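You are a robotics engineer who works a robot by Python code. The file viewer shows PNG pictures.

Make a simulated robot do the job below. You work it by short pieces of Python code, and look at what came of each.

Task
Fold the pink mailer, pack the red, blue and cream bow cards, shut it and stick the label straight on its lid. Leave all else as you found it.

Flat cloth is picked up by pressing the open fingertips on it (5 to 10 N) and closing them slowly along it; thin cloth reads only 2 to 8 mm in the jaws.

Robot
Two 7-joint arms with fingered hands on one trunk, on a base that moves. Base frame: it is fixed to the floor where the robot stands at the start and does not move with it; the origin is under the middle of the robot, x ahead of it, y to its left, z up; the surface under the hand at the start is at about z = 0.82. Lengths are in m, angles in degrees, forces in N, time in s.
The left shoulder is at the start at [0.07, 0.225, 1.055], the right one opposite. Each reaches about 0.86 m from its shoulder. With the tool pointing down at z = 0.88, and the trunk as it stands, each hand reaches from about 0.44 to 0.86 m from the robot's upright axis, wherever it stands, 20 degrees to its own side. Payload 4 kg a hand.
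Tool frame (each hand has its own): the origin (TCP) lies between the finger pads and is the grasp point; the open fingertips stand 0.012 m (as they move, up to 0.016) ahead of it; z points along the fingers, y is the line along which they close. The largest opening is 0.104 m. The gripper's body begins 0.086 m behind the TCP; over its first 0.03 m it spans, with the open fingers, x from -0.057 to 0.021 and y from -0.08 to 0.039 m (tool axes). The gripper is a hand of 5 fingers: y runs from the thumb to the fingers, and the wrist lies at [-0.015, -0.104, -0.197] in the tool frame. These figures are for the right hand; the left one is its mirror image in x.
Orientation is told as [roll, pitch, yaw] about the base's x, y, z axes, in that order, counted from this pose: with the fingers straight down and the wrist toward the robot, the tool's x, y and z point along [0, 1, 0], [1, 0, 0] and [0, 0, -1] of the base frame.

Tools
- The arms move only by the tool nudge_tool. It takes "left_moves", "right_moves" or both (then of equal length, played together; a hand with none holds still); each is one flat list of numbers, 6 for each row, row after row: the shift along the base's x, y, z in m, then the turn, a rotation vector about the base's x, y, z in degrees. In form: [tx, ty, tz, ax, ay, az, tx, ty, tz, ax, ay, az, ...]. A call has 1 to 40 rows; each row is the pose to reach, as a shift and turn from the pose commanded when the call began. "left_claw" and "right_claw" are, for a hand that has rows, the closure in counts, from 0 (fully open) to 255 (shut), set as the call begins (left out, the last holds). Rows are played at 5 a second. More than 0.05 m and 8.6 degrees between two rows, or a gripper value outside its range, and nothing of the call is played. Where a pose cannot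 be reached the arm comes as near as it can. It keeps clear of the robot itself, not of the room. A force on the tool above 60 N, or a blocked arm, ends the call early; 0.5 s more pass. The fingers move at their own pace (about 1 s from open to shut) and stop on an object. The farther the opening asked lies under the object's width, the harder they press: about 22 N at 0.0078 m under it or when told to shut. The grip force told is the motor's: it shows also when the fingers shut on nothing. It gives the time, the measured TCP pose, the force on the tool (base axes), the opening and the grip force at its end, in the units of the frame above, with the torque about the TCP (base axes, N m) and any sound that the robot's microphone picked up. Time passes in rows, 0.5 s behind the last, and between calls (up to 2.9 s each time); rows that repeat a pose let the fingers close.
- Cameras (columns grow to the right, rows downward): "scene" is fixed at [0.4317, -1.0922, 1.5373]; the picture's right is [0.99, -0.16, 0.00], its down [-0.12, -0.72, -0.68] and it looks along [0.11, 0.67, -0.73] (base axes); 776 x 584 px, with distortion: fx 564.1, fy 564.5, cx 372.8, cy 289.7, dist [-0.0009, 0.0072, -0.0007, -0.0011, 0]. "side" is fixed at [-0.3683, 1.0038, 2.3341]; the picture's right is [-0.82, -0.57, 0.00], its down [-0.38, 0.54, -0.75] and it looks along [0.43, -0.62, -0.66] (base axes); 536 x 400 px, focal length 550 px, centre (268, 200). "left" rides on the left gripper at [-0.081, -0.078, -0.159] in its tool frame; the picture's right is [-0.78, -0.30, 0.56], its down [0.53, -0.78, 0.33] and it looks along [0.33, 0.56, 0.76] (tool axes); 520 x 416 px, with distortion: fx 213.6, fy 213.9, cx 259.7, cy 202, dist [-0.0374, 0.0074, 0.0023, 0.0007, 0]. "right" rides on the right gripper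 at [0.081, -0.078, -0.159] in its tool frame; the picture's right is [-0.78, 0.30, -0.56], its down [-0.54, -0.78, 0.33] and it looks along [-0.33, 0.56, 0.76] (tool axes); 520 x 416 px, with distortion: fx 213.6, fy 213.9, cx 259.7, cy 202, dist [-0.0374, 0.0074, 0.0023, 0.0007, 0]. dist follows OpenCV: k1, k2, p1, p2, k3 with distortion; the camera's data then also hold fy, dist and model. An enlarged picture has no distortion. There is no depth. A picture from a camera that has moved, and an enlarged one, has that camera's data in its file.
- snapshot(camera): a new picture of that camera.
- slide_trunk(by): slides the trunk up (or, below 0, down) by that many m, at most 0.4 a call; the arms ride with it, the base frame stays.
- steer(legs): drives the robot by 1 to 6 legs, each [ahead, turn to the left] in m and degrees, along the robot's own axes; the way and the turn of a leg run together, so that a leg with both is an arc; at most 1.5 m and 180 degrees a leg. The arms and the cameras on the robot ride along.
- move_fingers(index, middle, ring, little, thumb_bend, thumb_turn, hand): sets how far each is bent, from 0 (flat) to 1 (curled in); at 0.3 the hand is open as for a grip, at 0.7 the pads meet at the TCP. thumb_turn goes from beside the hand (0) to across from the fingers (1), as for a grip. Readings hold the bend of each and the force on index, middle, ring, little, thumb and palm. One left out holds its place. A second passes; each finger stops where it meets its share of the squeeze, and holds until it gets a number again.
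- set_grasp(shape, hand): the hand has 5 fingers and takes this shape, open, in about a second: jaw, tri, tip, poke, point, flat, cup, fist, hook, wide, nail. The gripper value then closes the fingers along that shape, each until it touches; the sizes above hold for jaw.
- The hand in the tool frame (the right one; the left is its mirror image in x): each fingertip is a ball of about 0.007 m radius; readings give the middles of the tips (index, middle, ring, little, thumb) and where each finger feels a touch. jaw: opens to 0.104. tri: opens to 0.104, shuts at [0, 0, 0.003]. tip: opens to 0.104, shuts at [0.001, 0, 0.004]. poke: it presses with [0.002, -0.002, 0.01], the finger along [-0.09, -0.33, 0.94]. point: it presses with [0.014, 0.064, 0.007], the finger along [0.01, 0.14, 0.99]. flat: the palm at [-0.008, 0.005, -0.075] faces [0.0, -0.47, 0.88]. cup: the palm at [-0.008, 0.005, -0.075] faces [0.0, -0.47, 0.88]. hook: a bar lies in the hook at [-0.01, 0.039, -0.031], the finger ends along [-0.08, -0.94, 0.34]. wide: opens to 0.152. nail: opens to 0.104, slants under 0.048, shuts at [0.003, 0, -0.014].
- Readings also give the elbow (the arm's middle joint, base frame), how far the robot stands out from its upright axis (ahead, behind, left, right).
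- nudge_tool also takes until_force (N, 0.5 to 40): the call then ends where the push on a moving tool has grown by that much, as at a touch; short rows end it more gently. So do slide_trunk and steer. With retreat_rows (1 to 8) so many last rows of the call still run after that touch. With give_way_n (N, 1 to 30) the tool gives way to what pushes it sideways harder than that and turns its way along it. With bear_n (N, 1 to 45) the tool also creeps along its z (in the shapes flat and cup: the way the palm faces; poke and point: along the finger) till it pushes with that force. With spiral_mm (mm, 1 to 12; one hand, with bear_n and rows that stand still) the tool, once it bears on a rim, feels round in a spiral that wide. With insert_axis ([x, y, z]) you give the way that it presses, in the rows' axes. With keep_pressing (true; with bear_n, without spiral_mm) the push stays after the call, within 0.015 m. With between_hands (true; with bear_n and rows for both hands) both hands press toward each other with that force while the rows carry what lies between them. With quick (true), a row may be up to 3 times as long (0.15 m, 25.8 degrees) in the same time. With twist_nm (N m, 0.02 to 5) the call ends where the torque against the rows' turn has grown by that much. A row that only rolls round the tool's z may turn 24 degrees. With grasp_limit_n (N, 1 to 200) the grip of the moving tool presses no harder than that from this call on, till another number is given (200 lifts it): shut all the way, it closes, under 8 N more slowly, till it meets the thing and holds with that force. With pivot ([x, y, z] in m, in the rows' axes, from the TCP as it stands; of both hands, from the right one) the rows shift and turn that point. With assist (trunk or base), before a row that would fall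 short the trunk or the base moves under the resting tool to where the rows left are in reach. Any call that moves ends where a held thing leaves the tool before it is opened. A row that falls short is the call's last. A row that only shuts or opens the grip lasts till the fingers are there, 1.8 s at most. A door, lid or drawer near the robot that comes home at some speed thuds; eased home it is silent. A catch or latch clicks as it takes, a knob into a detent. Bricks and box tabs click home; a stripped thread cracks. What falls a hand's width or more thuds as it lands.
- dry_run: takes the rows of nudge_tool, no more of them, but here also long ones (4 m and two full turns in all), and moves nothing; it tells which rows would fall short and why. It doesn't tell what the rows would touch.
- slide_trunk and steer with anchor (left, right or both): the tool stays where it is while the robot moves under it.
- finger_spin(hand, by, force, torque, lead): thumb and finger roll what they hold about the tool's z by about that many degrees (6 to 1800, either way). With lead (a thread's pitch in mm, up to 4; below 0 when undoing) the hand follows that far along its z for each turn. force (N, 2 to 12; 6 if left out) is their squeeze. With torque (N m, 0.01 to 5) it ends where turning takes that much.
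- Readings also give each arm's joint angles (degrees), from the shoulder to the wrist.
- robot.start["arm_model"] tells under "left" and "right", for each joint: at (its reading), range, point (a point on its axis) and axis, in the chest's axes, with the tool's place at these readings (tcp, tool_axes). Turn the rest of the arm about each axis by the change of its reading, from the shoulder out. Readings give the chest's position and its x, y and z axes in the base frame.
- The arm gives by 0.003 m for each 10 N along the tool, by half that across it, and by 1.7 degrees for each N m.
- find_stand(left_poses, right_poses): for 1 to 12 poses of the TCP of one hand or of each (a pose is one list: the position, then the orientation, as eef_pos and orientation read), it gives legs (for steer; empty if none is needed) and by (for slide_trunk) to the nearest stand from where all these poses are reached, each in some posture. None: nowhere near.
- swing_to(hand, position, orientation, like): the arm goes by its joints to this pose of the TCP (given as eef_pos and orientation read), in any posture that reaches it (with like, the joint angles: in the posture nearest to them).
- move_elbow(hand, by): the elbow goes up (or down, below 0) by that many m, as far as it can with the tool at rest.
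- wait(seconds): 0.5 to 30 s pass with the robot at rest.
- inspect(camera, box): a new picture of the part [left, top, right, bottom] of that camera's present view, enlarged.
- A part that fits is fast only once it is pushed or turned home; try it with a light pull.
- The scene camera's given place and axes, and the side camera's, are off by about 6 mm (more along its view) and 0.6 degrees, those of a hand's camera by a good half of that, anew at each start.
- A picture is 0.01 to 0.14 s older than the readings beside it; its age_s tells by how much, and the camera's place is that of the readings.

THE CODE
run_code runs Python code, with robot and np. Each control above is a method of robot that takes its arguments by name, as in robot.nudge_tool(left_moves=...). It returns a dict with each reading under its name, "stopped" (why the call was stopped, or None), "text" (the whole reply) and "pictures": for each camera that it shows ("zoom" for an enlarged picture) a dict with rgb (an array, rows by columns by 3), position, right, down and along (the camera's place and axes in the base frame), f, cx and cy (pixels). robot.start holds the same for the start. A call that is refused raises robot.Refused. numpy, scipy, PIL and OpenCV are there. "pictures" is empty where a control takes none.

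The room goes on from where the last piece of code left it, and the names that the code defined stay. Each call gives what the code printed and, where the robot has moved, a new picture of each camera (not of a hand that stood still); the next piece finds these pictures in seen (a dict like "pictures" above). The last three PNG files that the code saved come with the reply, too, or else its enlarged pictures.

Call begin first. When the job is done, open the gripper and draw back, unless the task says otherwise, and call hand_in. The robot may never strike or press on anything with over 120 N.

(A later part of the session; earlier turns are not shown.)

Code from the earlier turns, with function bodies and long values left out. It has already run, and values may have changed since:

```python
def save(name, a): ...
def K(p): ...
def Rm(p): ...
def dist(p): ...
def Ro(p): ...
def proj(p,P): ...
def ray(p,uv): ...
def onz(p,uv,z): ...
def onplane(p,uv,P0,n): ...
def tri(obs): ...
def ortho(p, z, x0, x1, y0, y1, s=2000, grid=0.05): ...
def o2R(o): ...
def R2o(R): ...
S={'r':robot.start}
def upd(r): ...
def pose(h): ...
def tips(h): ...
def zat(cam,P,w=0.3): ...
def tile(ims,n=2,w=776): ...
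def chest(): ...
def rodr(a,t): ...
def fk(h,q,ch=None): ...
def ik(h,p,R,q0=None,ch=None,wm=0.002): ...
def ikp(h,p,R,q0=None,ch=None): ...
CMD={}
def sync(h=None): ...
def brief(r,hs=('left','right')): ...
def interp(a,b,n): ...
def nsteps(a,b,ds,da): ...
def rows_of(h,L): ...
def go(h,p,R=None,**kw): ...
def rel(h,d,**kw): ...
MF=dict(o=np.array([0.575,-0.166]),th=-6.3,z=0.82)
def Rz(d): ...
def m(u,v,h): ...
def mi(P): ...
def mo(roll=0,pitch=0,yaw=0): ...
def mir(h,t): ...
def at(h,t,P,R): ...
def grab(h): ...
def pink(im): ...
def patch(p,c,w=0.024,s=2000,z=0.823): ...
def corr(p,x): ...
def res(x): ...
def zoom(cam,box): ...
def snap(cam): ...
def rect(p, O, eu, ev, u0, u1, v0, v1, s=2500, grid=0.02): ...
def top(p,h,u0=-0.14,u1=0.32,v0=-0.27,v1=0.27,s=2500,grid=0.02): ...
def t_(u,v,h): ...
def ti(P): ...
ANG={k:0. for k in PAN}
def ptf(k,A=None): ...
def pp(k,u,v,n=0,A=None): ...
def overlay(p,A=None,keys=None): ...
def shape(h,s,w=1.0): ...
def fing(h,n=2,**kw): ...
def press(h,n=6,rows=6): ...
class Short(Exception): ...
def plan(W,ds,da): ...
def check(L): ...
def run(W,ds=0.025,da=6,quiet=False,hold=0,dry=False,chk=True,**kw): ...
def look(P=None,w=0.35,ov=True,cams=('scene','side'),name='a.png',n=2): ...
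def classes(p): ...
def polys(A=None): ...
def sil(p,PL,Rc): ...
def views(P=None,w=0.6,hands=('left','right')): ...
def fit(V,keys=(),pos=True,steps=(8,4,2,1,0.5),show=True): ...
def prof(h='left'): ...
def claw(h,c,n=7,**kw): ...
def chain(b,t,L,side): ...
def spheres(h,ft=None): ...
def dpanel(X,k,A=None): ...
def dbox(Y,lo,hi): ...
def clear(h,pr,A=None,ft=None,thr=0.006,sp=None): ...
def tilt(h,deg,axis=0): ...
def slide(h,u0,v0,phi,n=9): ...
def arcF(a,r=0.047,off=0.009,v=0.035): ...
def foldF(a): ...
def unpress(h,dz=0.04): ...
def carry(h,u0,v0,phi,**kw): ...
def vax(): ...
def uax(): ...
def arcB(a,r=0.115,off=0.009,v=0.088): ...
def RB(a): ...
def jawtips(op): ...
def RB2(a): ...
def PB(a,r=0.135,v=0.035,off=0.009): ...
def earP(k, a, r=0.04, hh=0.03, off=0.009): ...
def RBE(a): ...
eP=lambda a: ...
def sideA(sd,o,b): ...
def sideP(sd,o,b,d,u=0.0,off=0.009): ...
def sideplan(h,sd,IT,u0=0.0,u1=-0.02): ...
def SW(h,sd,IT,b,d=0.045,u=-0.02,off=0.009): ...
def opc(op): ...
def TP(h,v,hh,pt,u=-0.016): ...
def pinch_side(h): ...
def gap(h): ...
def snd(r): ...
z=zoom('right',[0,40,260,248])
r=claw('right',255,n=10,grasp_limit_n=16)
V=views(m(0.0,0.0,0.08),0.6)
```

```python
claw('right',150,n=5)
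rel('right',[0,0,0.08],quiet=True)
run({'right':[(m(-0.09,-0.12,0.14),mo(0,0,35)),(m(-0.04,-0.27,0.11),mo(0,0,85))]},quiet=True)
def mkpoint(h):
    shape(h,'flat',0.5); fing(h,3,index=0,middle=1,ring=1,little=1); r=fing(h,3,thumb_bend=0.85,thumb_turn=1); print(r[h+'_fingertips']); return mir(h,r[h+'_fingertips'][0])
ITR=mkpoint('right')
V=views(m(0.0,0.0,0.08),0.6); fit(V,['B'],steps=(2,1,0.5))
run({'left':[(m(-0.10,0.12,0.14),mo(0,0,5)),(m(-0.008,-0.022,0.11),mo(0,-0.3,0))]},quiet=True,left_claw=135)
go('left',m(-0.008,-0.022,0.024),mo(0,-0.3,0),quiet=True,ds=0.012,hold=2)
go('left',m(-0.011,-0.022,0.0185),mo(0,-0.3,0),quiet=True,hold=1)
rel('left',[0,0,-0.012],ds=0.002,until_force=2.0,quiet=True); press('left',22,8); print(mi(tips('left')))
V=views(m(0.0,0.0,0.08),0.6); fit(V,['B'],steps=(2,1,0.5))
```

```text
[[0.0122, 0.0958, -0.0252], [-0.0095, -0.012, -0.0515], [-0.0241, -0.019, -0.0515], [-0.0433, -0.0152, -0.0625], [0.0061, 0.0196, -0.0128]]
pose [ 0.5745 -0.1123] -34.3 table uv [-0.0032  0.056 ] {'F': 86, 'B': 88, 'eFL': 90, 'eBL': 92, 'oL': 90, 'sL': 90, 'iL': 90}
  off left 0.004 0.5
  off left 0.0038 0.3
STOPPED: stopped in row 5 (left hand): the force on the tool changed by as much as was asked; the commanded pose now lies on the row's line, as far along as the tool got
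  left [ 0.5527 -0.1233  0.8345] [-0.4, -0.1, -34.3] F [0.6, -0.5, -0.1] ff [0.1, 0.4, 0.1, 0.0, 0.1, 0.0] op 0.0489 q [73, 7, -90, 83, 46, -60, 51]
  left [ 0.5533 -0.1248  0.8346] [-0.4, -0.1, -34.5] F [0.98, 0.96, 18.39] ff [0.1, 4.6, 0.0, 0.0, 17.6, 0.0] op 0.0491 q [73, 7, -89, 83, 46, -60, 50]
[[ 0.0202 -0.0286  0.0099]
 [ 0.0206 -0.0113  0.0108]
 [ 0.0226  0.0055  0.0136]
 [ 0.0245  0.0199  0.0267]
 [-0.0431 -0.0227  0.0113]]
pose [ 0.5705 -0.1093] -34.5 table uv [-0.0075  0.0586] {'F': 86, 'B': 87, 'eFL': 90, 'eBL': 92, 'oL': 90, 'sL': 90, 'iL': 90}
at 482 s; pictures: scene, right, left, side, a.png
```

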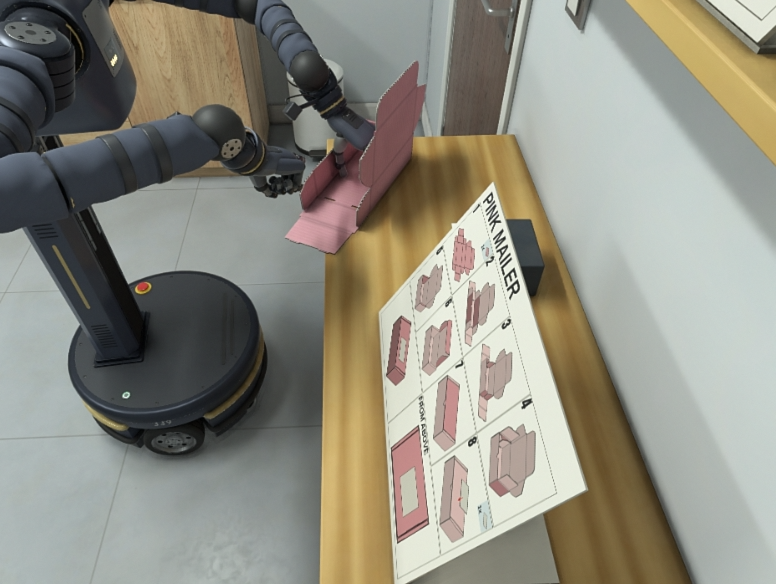

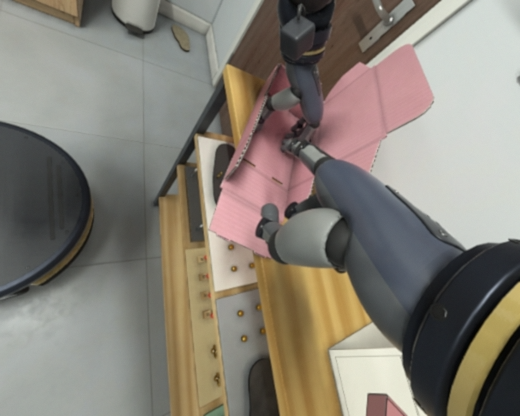

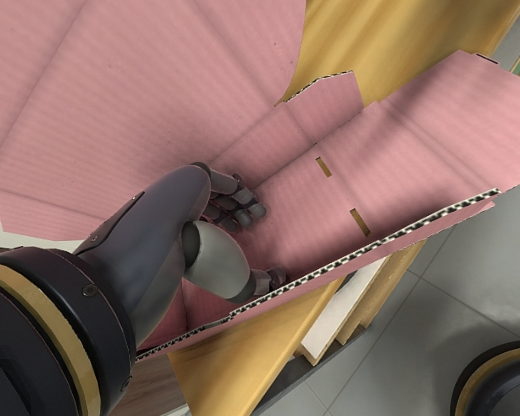

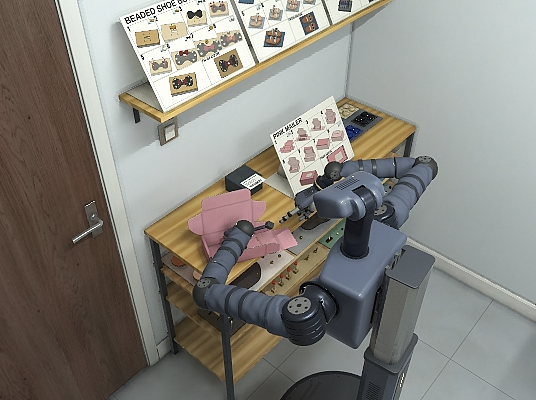

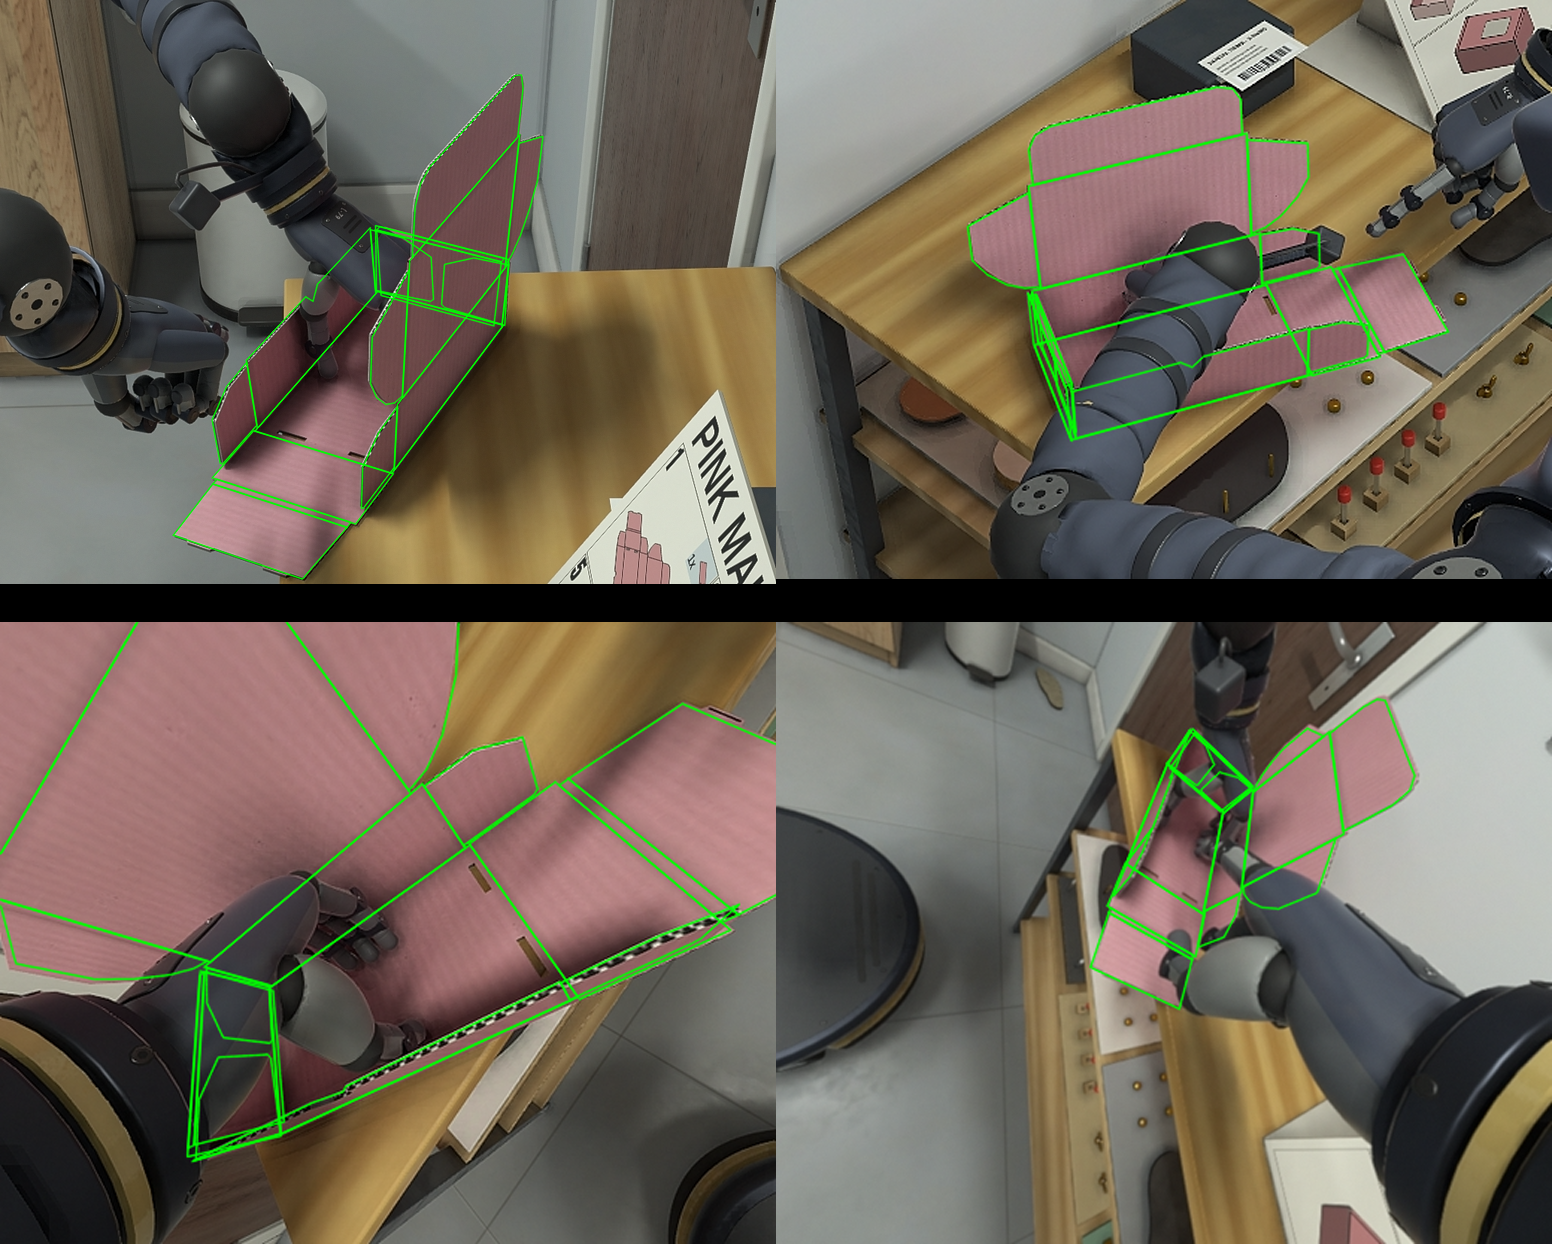

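```python
def Fm(h): return (Rz(MF['th']).T@np.array(S['r'].get(h+'_mean force',S['r'][h+'_wrist_force']))).round(1)
def RBE(a): return mo(0,3,90-15*max(a,0)/130)
eP=lambda a: earP('eBR',a,r=0.042,hh=0.024)
Wa=[at('right',ITR,m(0.05,-0.19,0.06),RBE(0)),at('right',ITR,m(0.085,-0.185,0.035),RBE(0)),at('right',ITR,eP(-15),RBE(0))]
for w in plan({'right':Wa},0.03,8)['right']: print(clear('right',w),end=' ')
for a in (0,60,110,130): print(clear('right',at('right',ITR,eP(a),RBE(a)),dict(ANG,eBR=a)))
run({'right':Wa},quiet=True)
run({'right':[at('right',ITR,eP(a),RBE(a)) for a in (0,10,20,30,40)]},ds=0.005,hold=3); print(Fm('right'))
if np.linalg.norm(Fm('right'))<2.6:
    run({'right':[at('right',ITR,eP(a),RBE(a)) for a in list(range(50,121,10))+[129]]},ds=0.005,hold=3)
    z1=zoom('left',[170,30,520,310])
    run({'right':[at('right',ITR,eP(a),RBE(a)) for a in (110,90,75)]+[at('right',ITR,m(0.0,-0.16,0.04),mo(0,3,88))]},ds=0.012,hold=3)
    ANG['eBR']=90
else: z1=zoom('left',[170,30,520,310])
V=views(m(0.0,0.0,0.08),0.6); fit(V,['B'],steps=(1,0.5),show=False)
z=zoom('left',[170,30,520,310]); save('a.png',tile([z1,z,overlay(z),overlay(V[0])]))
```

```text
{} {} {} {} {} {} {} {} {'eBR': ('ind1', -1.3)}
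{'eBR': ('ind2', -0.0)}
{'eBR': ('ind2', -0.0)}
{'eBR': ('ind2', 0.0)}
  right [ 0.4719 -0.3327  0.8295] [-0.1, 3.2, 50.5] F [0.45, -1.22, -0.08] ff [1.0, 0.1, 0.1, 0.0, 0.0, 0.0] op 0.0603 q [62, 77, -80, 105, 96, -44, -30]
[ 1.1 -0.8 -0.1]
  right [ 0.474  -0.2643  0.8285] [-0.1, 3.1, 40.7] F [-1.07, -0.36, 0.12] ff [0.8, 0.0, 0.1, 0.1, 0.0, 0.0] op 0.0603 q [62, 71, -80, 114, 73, -45, 4]
  off right 0.0031 0.3
  right [ 0.4315 -0.3279  0.8425] [-0.2, 3.2, 53.3] F [-0.04, 0.02, -0.44] ff [0.1, 0.1, 0.0, 0.0, 0.0, 0.0] op 0.0617 q [60, 83, -78, 113, 96, -44, -31]
pose [ 0.57   -0.1093] -34.3 table uv [-0.008   0.0585] {'F': 86, 'B': 87, 'eFL': 90, 'eBL': 92, 'oL': 90, 'sL': 90, 'iL': 90, 'eBR': 90}
at 496 s; pictures: scene, right, side, a.png
```

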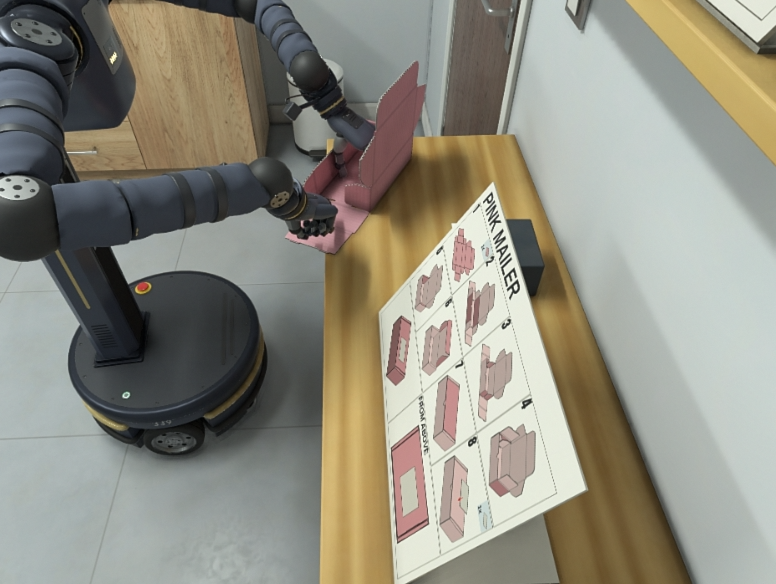

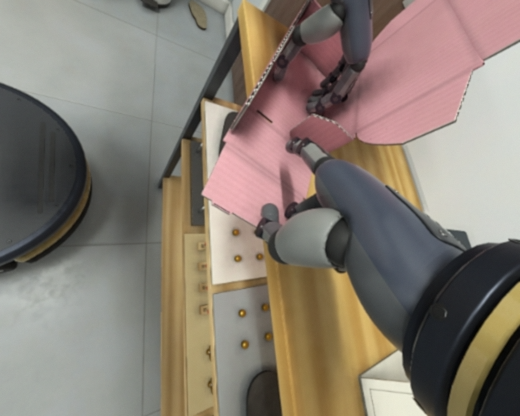

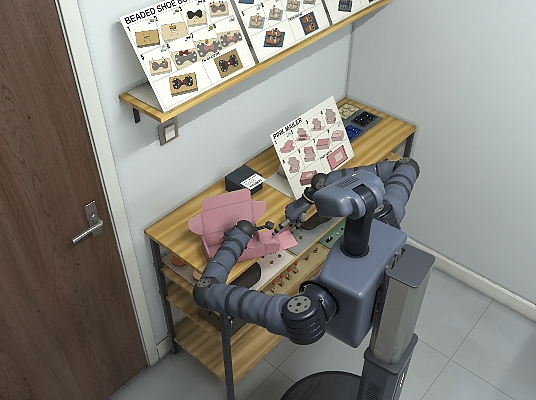

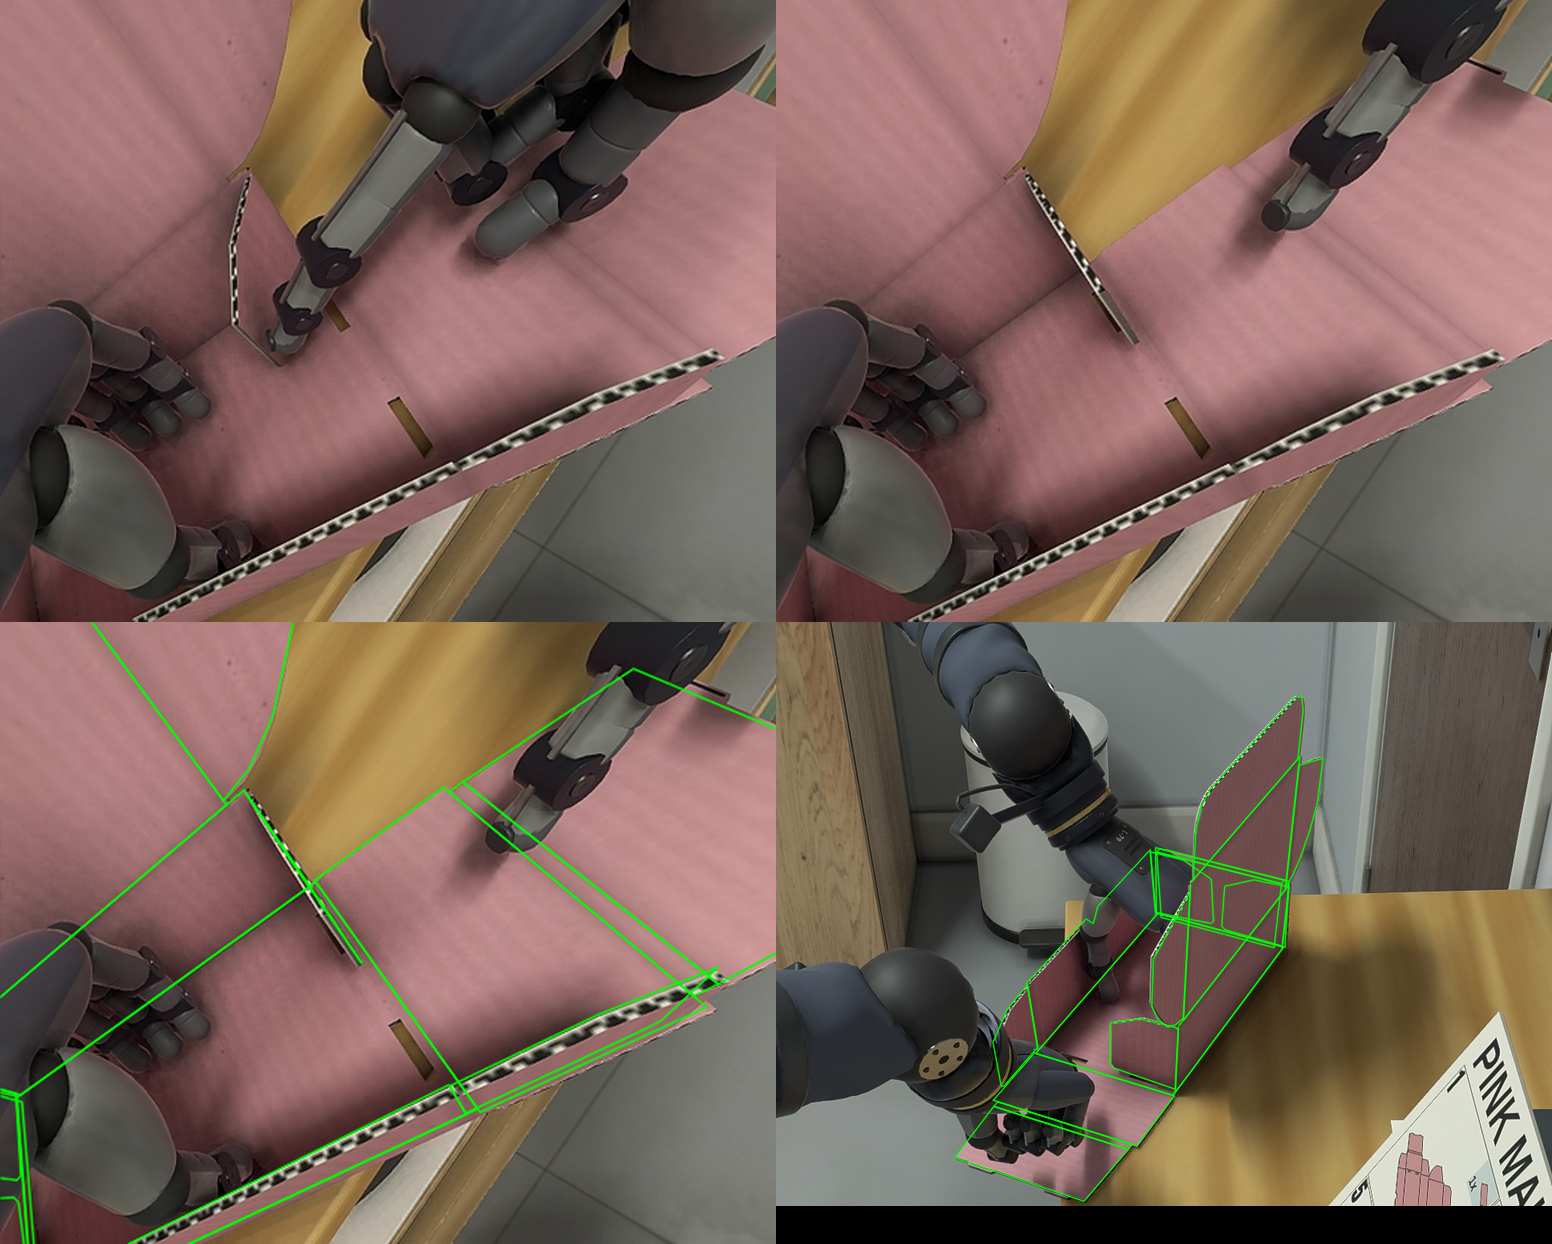

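```python
RE=mo(0,3,90)
eP=lambda a: earP('eFR',a,r=0.042,hh=0.024)
Wa=[at('right',ITR,m(-0.01,-0.182,0.04),RE),at('right',ITR,m(-0.082,-0.182,0.035),RE),at('right',ITR,eP(-15),RE)]
for w in plan({'right':Wa},0.03,8)['right']: print(clear('right',w),end=' ')
run({'right':Wa},quiet=True)
run({'right':[at('right',ITR,eP(a),RE) for a in (0,10,20,30,40)]},ds=0.005,hold=3); print(Fm('right'))
if np.linalg.norm(Fm('right'))<2.6:
    run({'right':[at('right',ITR,eP(a),RE) for a in list(range(50,121,10))+[129]]},ds=0.005,hold=3)
    z1=zoom('left',[170,30,520,310])
    run({'right':[at('right',ITR,eP(a),RE) for a in (110,90,75)]+[at('right',ITR,m(-0.02,-0.16,0.05),RE),at('right',ITR,m(-0.02,-0.20,0.08),RE)]},ds=0.012,hold=3)
    ANG['eFR']=90
else: z1=zoom('left',[170,30,520,310])
V=views(m(0.0,0.0,0.08),0.6); fit(V,['B'],steps=(1,0.5),show=False)
z=zoom('left',[170,30,520,310]); save('a.png',tile([z1,z,overlay(z),zat('scene',m(0,-0.1,0.03),0.25)]))
```

```text
{} {} {} {} {} {}   right [ 0.4121 -0.2909  0.8267] [0.0, 3.0, 56.0] F [-1.22, -0.49, -0.25] ff [1.1, 0.0, 0.0, 0.1, 0.0, 0.0] op 0.0611 q [56, 81, -78, 118, 90, -42, -25]
[-0.7 -1.1 -0.2]
  right [ 0.4582 -0.2526  0.8288] [0.1, 2.9, 55.7] F [0.01, -0.85, -0.02] ff [1.0, 0.1, 0.0, 0.1, 0.0, 0.0] op 0.0644 q [58, 70, -76, 112, 85, -47, -19]
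  right [ 0.3968 -0.3496  0.8797] [0.0, 2.8, 55.9] F [-0.05, -0.01, 0.12] ff [0.1, 0.0, 0.1, 0.1, 0.0, 0.0] op 0.0644 q [57, 92, -72, 118, 106, -48, -40]
pose [ 0.5705 -0.1078] -34.1 table uv [-0.0076  0.0601] {'F': 86, 'B': 87, 'eFL': 90, 'eBL': 92, 'oL': 90, 'sL': 90, 'iL': 90, 'eFR': 90, 'eBR': 90}
at 509 s; pictures: scene, right, side, a.png
```

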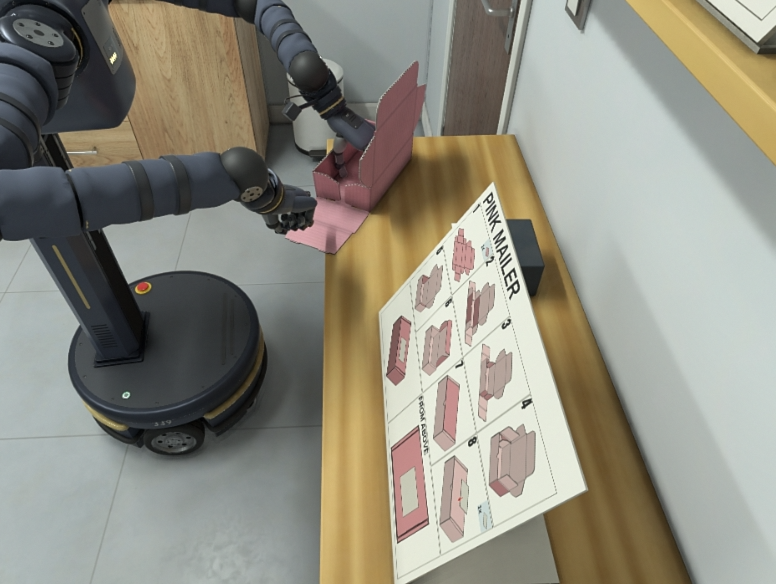

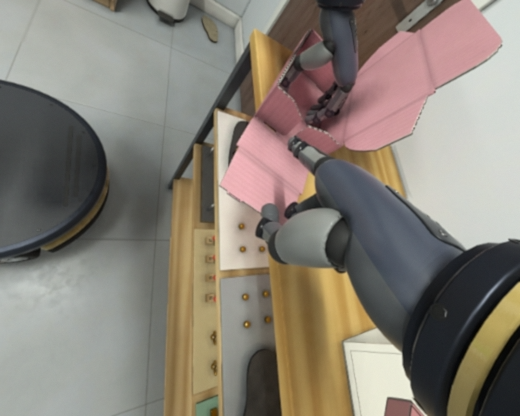

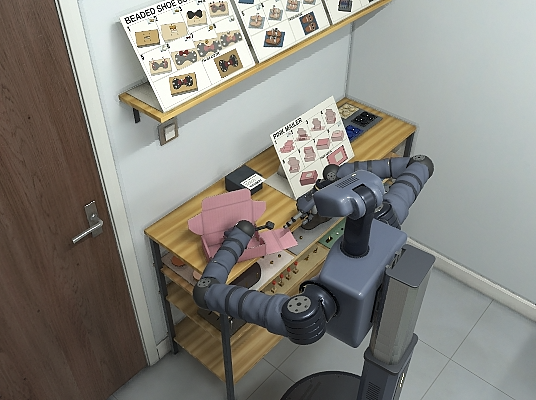

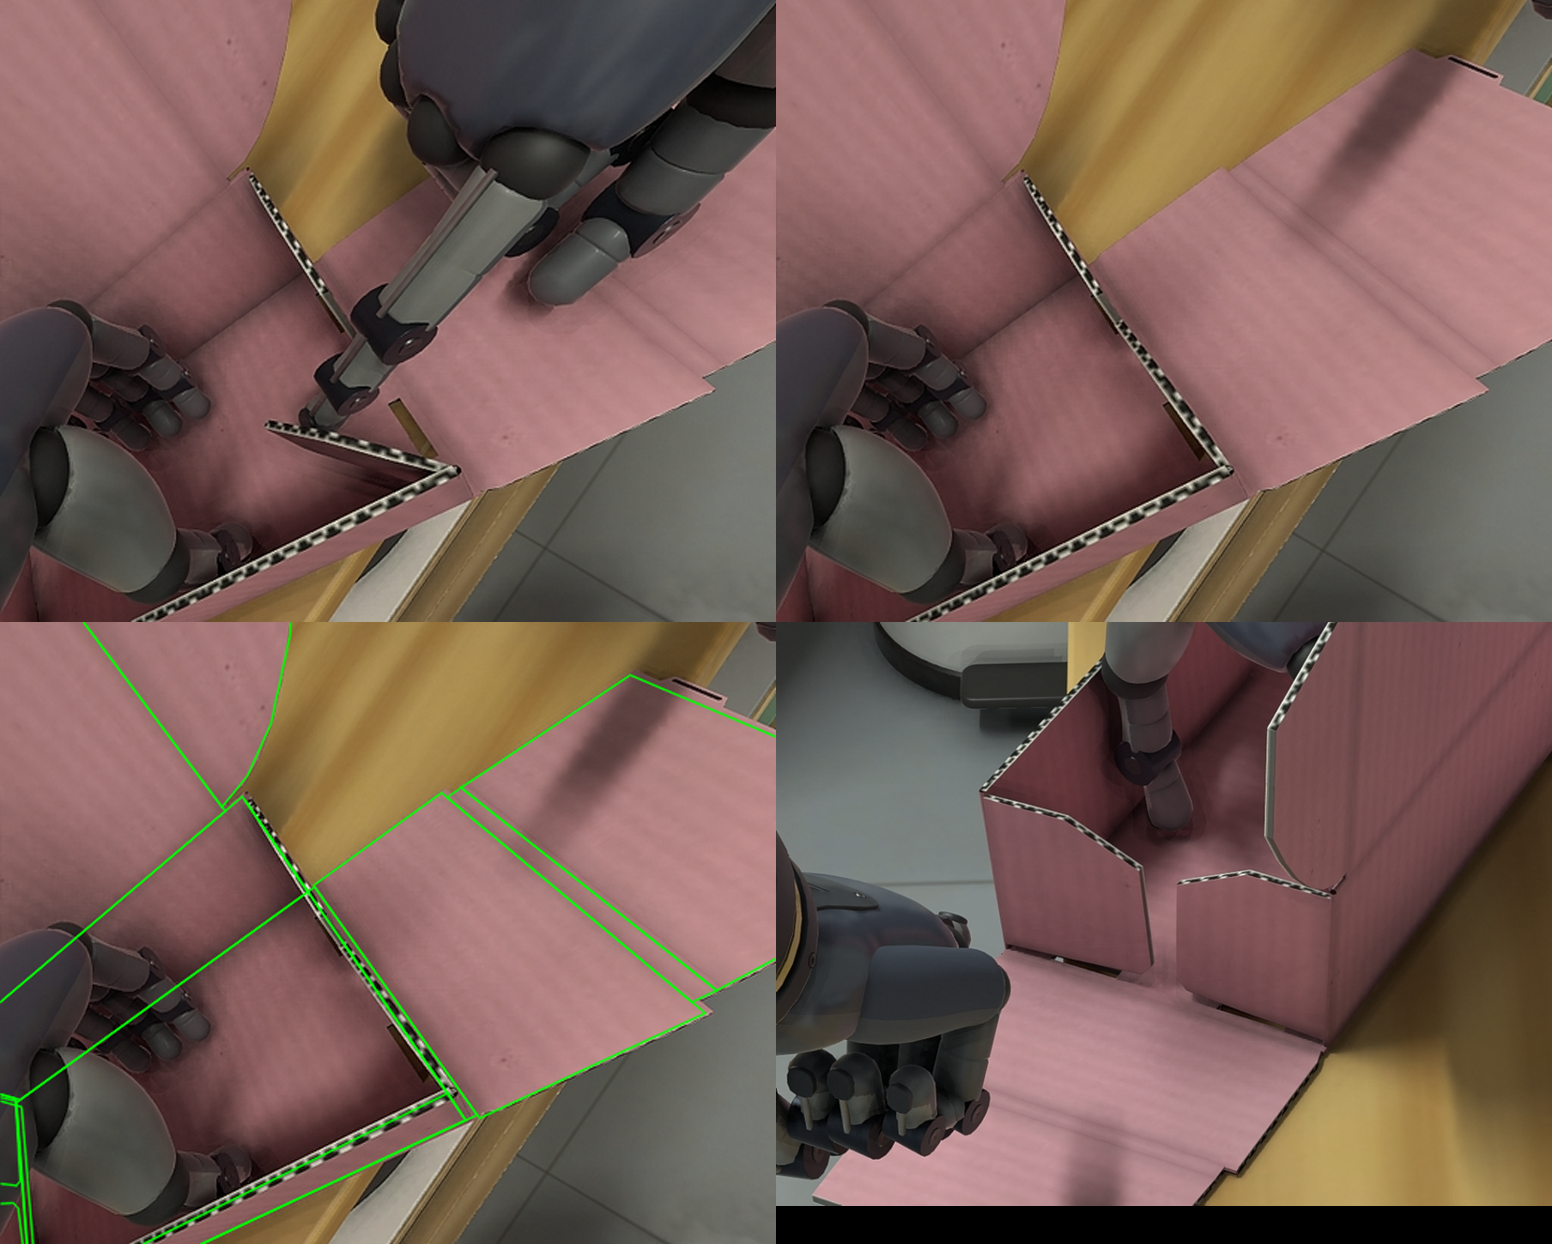

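```python
unpress('left',0.005)
go('left',m(-0.006,-0.015,0.028),mo(0,0.3,0),quiet=True,left_claw=170,hold=3)
go('left',m(-0.006,0.033,0.026),mo(0,0.3,0),quiet=True,hold=1); print(clear('left',pose('left')))
rel('left',[0,0,-0.02],ds=0.003,until_force=2.0,quiet=True); press('left',18,8); print(mi(tips('left')))
V=views(m(0.0,0.0,0.08),0.6); fit(V,['B'],steps=(1,0.5),show=False)
ITR=np.array(S['r']['right_fingertips'][0])
def sideplanR():
    P=[]
    for o in range(0,91,10): P.append((o,0,0.018,np.interp(o,[0,25,90],[-41,-41,-15]),np.interp(o,[0,30,80],[68,68,90]),-0.022))
    P.append((90,5,0.03,-12,90,-0.02))
    for b in range(15,126,10): P.append((90,b,0.042,np.interp(b,[0,60,125],[-12,0,18]),90,-0.02))
    return [(o,b,at('right',ITR,sideP('R',o,b,d,u),mo(0,pt,yw))) for o,b,d,pt,yw,u in P]
SP=sideplanR()
for o,b,w in SP[:4]+SP[4::3]+SP[-1:]: print(o,b,clear('right',w,sideA('R',o,b),thr=0.005))
RS=mo(0,-41,68)
Wa=[at('right',ITR,m(-0.04,-0.265,0.06),mo(0,-20,75)),at('right',ITR,m(-0.05,-0.265,-0.018),RS),at('right',ITR,m(-0.022,-0.196,-0.018),RS)]
for w in plan({'right':Wa},0.03,8)['right']: print(clear('right',w),end=' ')
run({'right':Wa+[w for _,_,w in SP]},dry=True)
save('a.png',overlay(V[0]))
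```

```text
{}
STOPPED: stopped in row 5 (left hand): the force on the tool changed by as much as was asked; the commanded pose now lies on the row's line, as far along as the tool got
  left [ 0.5829 -0.0774  0.8352] [0.2, 0.1, -34.0] F [0.1, 0.1, 0.0] ff [0.0, 0.2, 0.1, 0.1, 0.3, 0.1] op 0.0342 q [73, 12, -89, 82, 49, -57, 45]
  left [ 0.5831 -0.0779  0.8357] [0.0, -0.5, -34.0] F [-0.35, 1.42, 15.53] ff [6.5, 0.1, 0.0, 0.0, 12.6, 0.0] op 0.0348 q [73, 12, -88, 82, 48, -57, 45]
[[ 0.0176  0.0253  0.012 ]
 [ 0.0189  0.0422  0.0116]
 [ 0.0186  0.0601  0.0157]
 [ 0.0202  0.0749  0.0276]
 [-0.0315  0.0321  0.0126]]
pose [ 0.571  -0.1078] -34.1 table uv [-0.0071  0.0601] {'F': 86, 'B': 87, 'eFL': 90, 'eBL': 92, 'oL': 90, 'sL': 90, 'iL': 90, 'eFR': 90, 'eBR': 90}
0 0 {'iR': ('ind2', 0.0)}
10 0 {'iR': ('ind2', -0.0)}
20 0 {'iR': ('ind2', 0.0)}
30 0 {'iR': ('ind2', -0.0)}
40 0 {'iR': ('ind2', 0.0)}
70 0 {'iR': ('ind2', 0.0)}
90 5 {'iR': ('ind2', -0.0)}
90 35 {'iR': ('ind2', -0.0)}
90 65 {'iR': ('ind2', 0.0)}
90 95 {'iR': ('ind2', 0.0)}
90 125 {'iR': ('ind2', 0.0)}
90 125 {'iR': ('ind2', 0.0)}
{} {} {} {} {} {} {} {} {} {} {} dry: ['right hand would fall short: row 7, 8, 9, 10, 11, 12, 13, 14, 15, 16, 17, 18, 19, 20, 21 (row 7: joint 3, 5 at its end (1 is at the shoulder); short by 0.016 m and 3.0 degrees; another posture of the arm reaches the last pose; with assist the robot looks for a place from which the rows are in reach)'] 36
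at 516 s; pictures: scene, left, side, a.png
```

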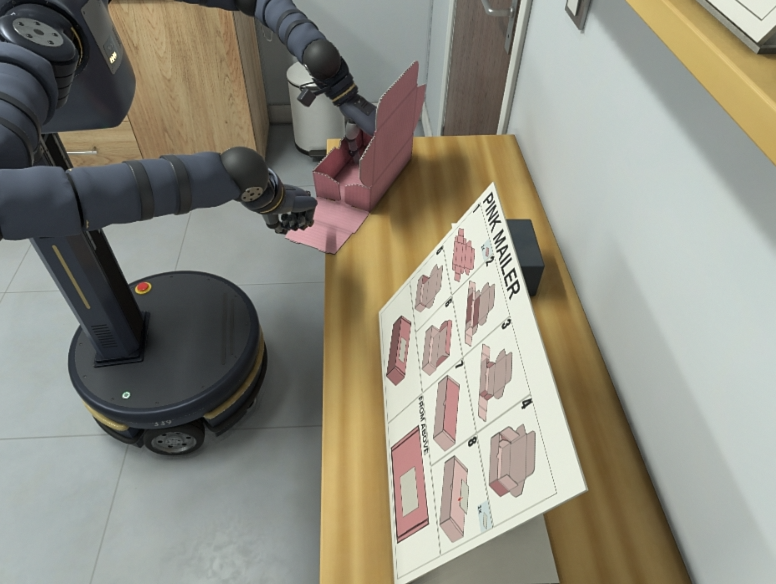

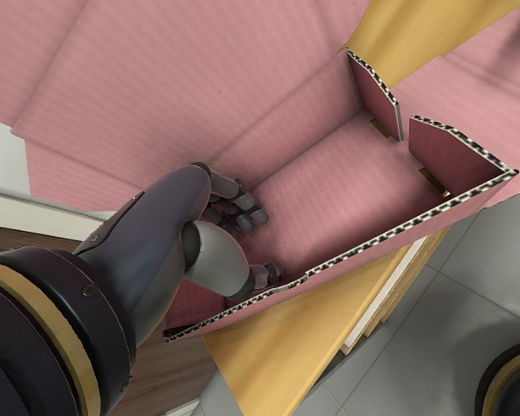

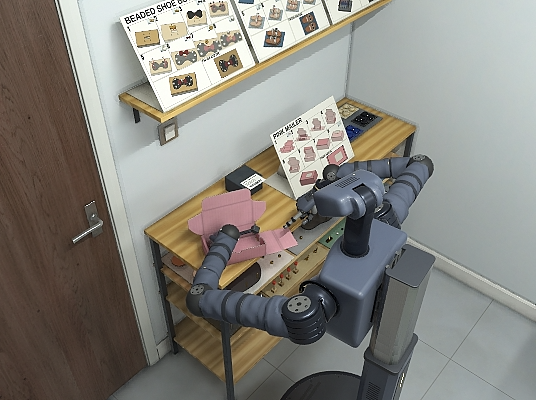

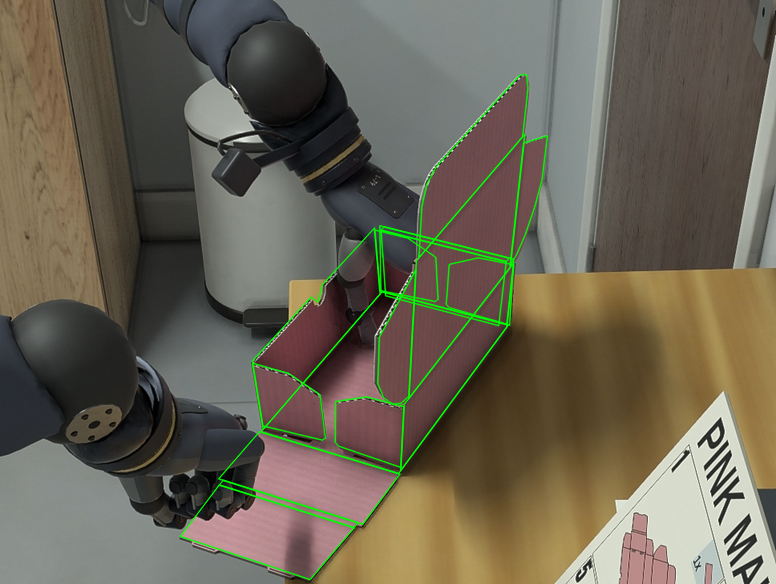

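```python
def sideplanR(p0,y0):
    P=[]
    for o in range(0,91,10): P.append((o,0,0.018,np.interp(o,[0,25,90],[p0,p0,-12]),np.interp(o,[0,30,80],[y0,y0,90]),-0.022))
    P.append((90,5,0.03,-12,90,-0.02))
    for b in range(15,126,10): P.append((90,b,0.042,np.interp(b,[0,60,125],[-12,0,18]),90,-0.02))
    return [(o,b,at('right',ITR,sideP('R',o,b,d,u),mo(0,pt,yw))) for o,b,d,pt,yw,u in P]
for p0,y0 in ((-41,82),(-33,80),(-28,78),(-25,70),(-20,75)):
    RS=mo(0,p0,y0); hz=-0.018-0.05*np.tan(np.radians(41+p0))
    Wa=[at('right',ITR,m(-0.03,-0.265,0.06),mo(0,-12,85)),at('right',ITR,m(-0.035,-0.265,hz),RS),at('right',ITR,m(-0.024,-0.198,hz),RS)]
    SP=sideplanR(p0,y0)
    print(p0,y0,[clear('right',w) for w in Wa[1:]],clear('right',SP[0][2]).get('TABLE'),clear('right',SP[1][2]).get('TABLE'),clear('right',SP[2][2]).get('TABLE'))
    run({'right':Wa+[w for _,_,w in SP]},dry=True)
```

```text
-41 82 [{}, {}] None None None
dry: ['right hand would fall short: row 6, 7, 8, 9, 10, 11, 12, 13, 14, 15, 16, 17, 18, 19 (row 6: joint 3, 5 at its end (1 is at the shoulder); short by 0.004 m and 1.0 degrees; another posture of the arm reaches the last pose; with assist the robot looks for a place from which the rows are in reach)'] 35
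-33 80 [{}, {}] None None None
dry: ['right hand would fall short: row 7, 8, 9, 10, 11, 12, 13, 14, 15, 16, 17, 18 (row 7: joint 3, 5 at its end (1 is at the shoulder); short by 0.018 m and 3.0 degrees; another posture of the arm reaches the last pose; with assist the robot looks for a place from which the rows are in reach)'] 35
-28 78 [{}, {}] None None None
dry: ['right hand would fall short: row 7, 8, 9, 10, 11, 12, 13, 14, 15, 16, 17 (row 7: joint 3, 5 at its end (1 is at the shoulder); short by 0.011 m and 2.0 degrees; another posture of the arm reaches the last pose; with assist the robot looks for a place from which the rows are in reach)'] 35
-25 70 [{}, {}] None None None
dry: ['right hand would fall short: row 7, 8, 9, 10, 11, 12, 13, 14, 15, 16, 17, 18 (row 7: joint 3, 5 at its end (1 is at the shoulder); short by 0.006 m and 1.0 degrees; another posture of the arm reaches the last pose; with assist the robot looks for a place from which the rows are in reach)'] 36
-20 75 [{}, {}] None None None
dry: ['right hand would fall short: row 8, 9, 10, 11, 12, 13, 14, 15, 16 (row 8: joint 3, 5 at its end (1 is at the shoulder); short by 0.017 m and 2.0 degrees; another posture of the arm reaches the last pose; with assist the robot looks for a place from which the rows are in reach)'] 36
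at 516 s; pictures: scene, side
```

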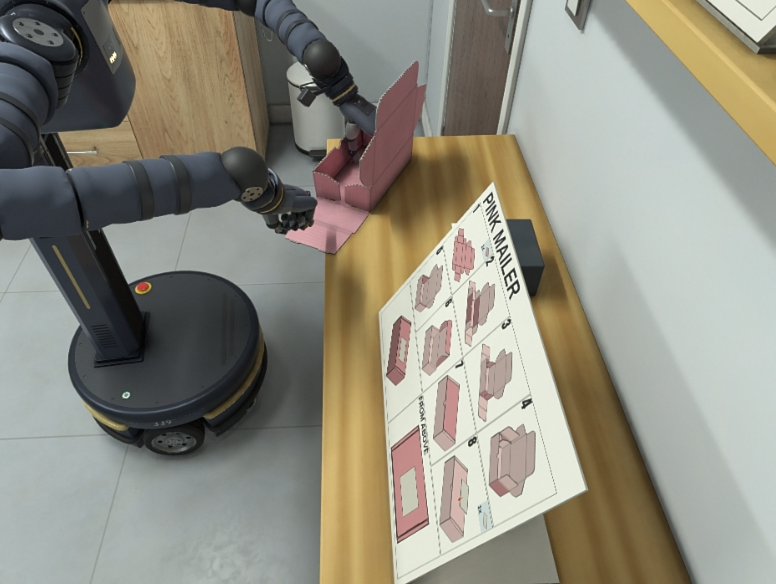

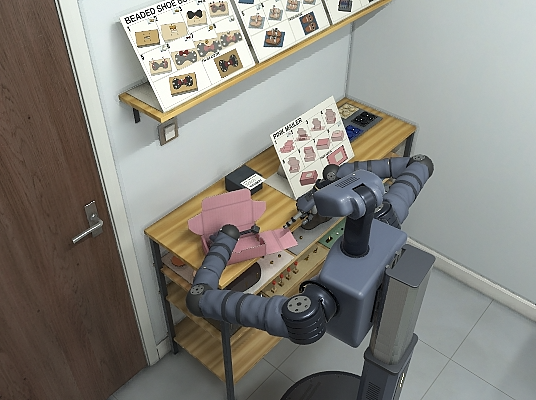

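```python
print(S['r']['right_elbow'])
r=upd(robot.move_elbow(hand='right',by=-0.15)); brief(r,['right']); print(r['right_elbow']); sync('right')
for p0,y0 in ((-41,82),(-33,80),(-25,70)):
    RS=mo(0,p0,y0); hz=-0.018-0.05*np.tan(np.radians(41+p0))
    Wa=[at('right',ITR,m(-0.03,-0.265,0.06),mo(0,-12,85)),at('right',ITR,m(-0.035,-0.265,hz),RS),at('right',ITR,m(-0.024,-0.198,hz),RS)]
    SP=sideplanR(p0,y0)
    if run({'right':Wa+[w for _,_,w in SP]},dry=True): print('use',p0,y0); break
```

```text
[0.081, -0.5551, 1.1578]
  right [ 0.3971 -0.3499  0.8812] [0.0, 2.7, 55.8] F [-0.4, -0.7, 0.7] ff [0.0, 0.1, 0.1, 0.0, 0.1, 0.0] op 0.0645 q [94, 92, -106, 118, 105, -50, -39]
[0.0819, -0.5576, 1.1438]
dry: ['right hand would fall short: row 7, 8, 9, 10, 11, 12, 13, 14, 15, 16, 17, 18, 19 (row 7: joint 3, 5 at its end (1 is at the shoulder); short by 0.022 m and 5.0 degrees; another posture of the arm reaches the last pose; with assist the robot looks for a place from which the rows are in reach)'] 35
dry: ['right hand would fall short: row 7, 8, 9, 10, 11, 12, 13, 14, 15, 16, 17, 18 (row 7: joint 3, 5 at its end (1 is at the shoulder); short by 0.012 m and 2.0 degrees; another posture of the arm reaches the last pose; with assist the robot looks for a place from which the rows are in reach)'] 35
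dry: ['right hand would fall short: row 8, 9, 10, 11, 12, 13, 14, 15, 16, 17 (row 8: joint 3, 5 at its end (1 is at the shoulder); short by 0.021 m and 4.0 degrees; another posture of the arm reaches the last pose; with assist the robot looks for a place from which the rows are in reach)'] 36
at 519 s; pictures: scene, side
```

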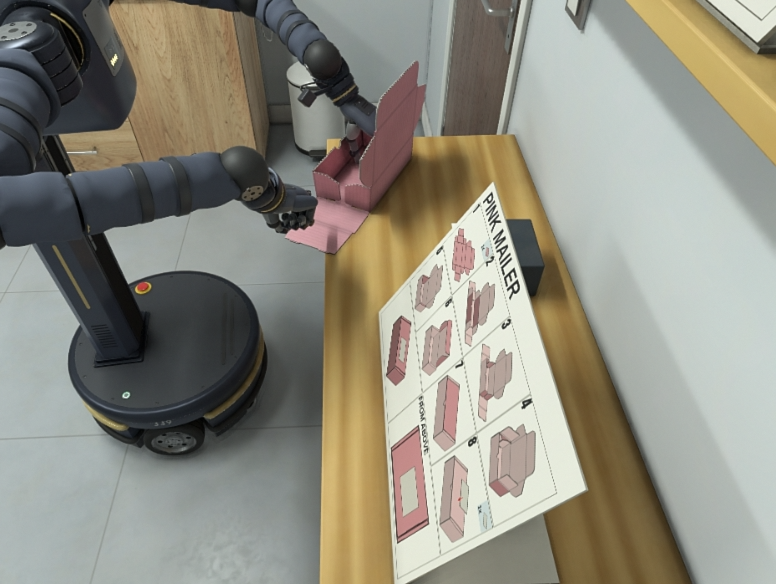

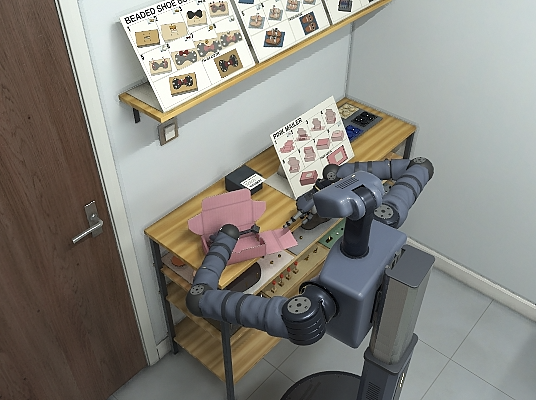

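```python
RS=mo(0,-35,80)
Wa=[at('right',ITR,m(-0.035,-0.265,-0.024),RS),at('right',ITR,m(-0.024,-0.198,-0.024),RS)]
SP=sideplanR(-35,80)
for q0 in ([20,40,-50,100,60,-30,-20],[10,30,-30,90,100,-40,-60]):
    q=q0
    for w in [Wa[0],Wa[1],SP[3][2],SP[6][2],SP[9][2],SP[15][2],SP[-1][2]]: q=ikp('right',*w,q0=q)
    print()
pS=at('right',ITR,[0.37,-0.33,0.93],mo(0,-20,65)); print(pS[0]); qS=ikp('right',*pS,q0=[20,50,-40,120,70,-40,-20])
```

```text
right q [-32.  38.  19.  93. 124. -56. -99.] err 0.0000 0.0 margin 34 elbow [-0.05 -0.43  0.92] wrist [ 0.23 -0.52  0.82]
right q [-21.  28.  18.  95. 105. -59. -87.] err 0.0000 0.0 margin 45 elbow [-0.02 -0.38  0.87] wrist [ 0.28 -0.47  0.82]
right q [-20.  25.  25. 107.  95. -65. -72.] err 0.0000 0.0 margin 37 elbow [-0.01 -0.37  0.87] wrist [ 0.28 -0.46  0.89]
right q [-15.  41.  17. 113.  91. -65. -54.] err 0.0000 0.0 margin 31 elbow [ 0.02 -0.45  0.91] wrist [ 0.33 -0.44  0.97]
right q [  1.  57.  -1. 115.  88. -62. -37.] err 0.0000 0.0 margin 29 elbow [ 0.09 -0.5   0.97] wrist [ 0.38 -0.4   1.03]
right q [ 30.  61. -28. 115.  82. -69. -20.] err 0.0000 0.0 margin 29 elbow [ 0.17 -0.51  1.01] wrist [ 0.42 -0.34  1.09]
right q [ 61.  58. -64. 109.  79. -77.  -9.] err 0.0000 0.0 margin 35 elbow [ 0.24 -0.49  1.06] wrist [ 0.46 -0.28  1.09]

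right q [-25.  25.  30.  93. 106. -71. -92.] err 0.0000 0.0 margin 41 elbow [-0.04 -0.37  0.87] wrist [ 0.23 -0.52  0.82]
right q [-18.  21.  25.  95.  98. -67. -86.] err 0.0000 0.0 margin 44 elbow [-0.01 -0.35  0.85] wrist [ 0.28 -0.47  0.82]
right q [-19.  24.  26. 107.  94. -66. -71.] err 0.0000 0.0 margin 37 elbow [-0.01 -0.37  0.86] wrist [ 0.28 -0.46  0.89]
right q [-15.  41.  18. 113.  91. -65. -54.] err 0.0000 0.0 margin 31 elbow [ 0.02 -0.45  0.91] wrist [ 0.33 -0.44  0.97]
right q [  1.  57.  -1. 115.  88. -63. -37.] err 0.0000 0.0 margin 29 elbow [ 0.09 -0.5   0.97] wrist [ 0.38 -0.4   1.03]
right q [ 30.  61. -27. 115.  82. -69. -20.] err 0.0000 0.0 margin 29 elbow [ 0.17 -0.51  1.01] wrist [ 0.42 -0.34  1.09]
right q [ 60.  57. -62. 109.  79. -78.  -9.] err 0.0000 0.0 margin 35 elbow [ 0.24 -0.49  1.06] wrist [ 0.46 -0.28  1.09]

[ 0.305  -0.3832  0.8698]
right q [-32.  21.  55. 130.  87. -79. -47.] err 0.0000 0.0 margin 14 elbow [-0.08 -0.36  0.89] wrist [ 0.17 -0.48  1.02]
at 519 s; pictures: none, as the robot has not moved
```

```python
def swingcheck(h,q1):
    q0=np.array(S['r'][h+'_joint angles']); 
    for k in np.linspace(0,1,9):
        p,R,J=fk(h,q0+(q1-q0)*k); print(round(k,2),(p+R@mir(h,ITR)).round(2),J[3].round(2),clear(h,(p,R),thr=0.04))
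p1=at('right',ITR,[0.39,-0.33,0.96],mo(0,-15,75))
go('right',*p1,quiet=True); print(S['r']['right_joint angles'])
qS=ikp('right',*p1,q0=[-5,55,10,125,90,-60,-40]); swingcheck('right',qS)
```

```text
[96.5, 120.3, -109.1, 124.8, 121.3, -42.7, -56.9]
right q [-31.  40.  53. 125.  95. -81. -42.] err 0.0000 0.0 margin 19 elbow [-0.04 -0.45  0.93] wrist [ 0.23 -0.51  1.07]
0.0 [ 0.39 -0.33  0.96] [-0.08 -0.52  1.12] {}
0.12 [ 0.4  -0.3   0.97] [-0.03 -0.54  1.16] {}
0.25 [ 0.4  -0.25  0.97] [ 0.03 -0.55  1.17] {}
0.38 [ 0.4  -0.2   0.98] [ 0.09 -0.55  1.15] {}
0.5 [ 0.4  -0.16  0.99] [ 0.12 -0.55  1.1 ] {}
0.62 [ 0.41 -0.14  1.01] [ 0.12 -0.53  1.04] {}
0.75 [ 0.42 -0.17  1.01] [ 0.09 -0.51  0.99] {}
0.88 [ 0.42 -0.23  1.  ] [ 0.03 -0.49  0.94] {}
1.0 [ 0.39 -0.33  0.96] [-0.04 -0.45  0.93] {}
at 520 s; pictures: scene, right, side
```

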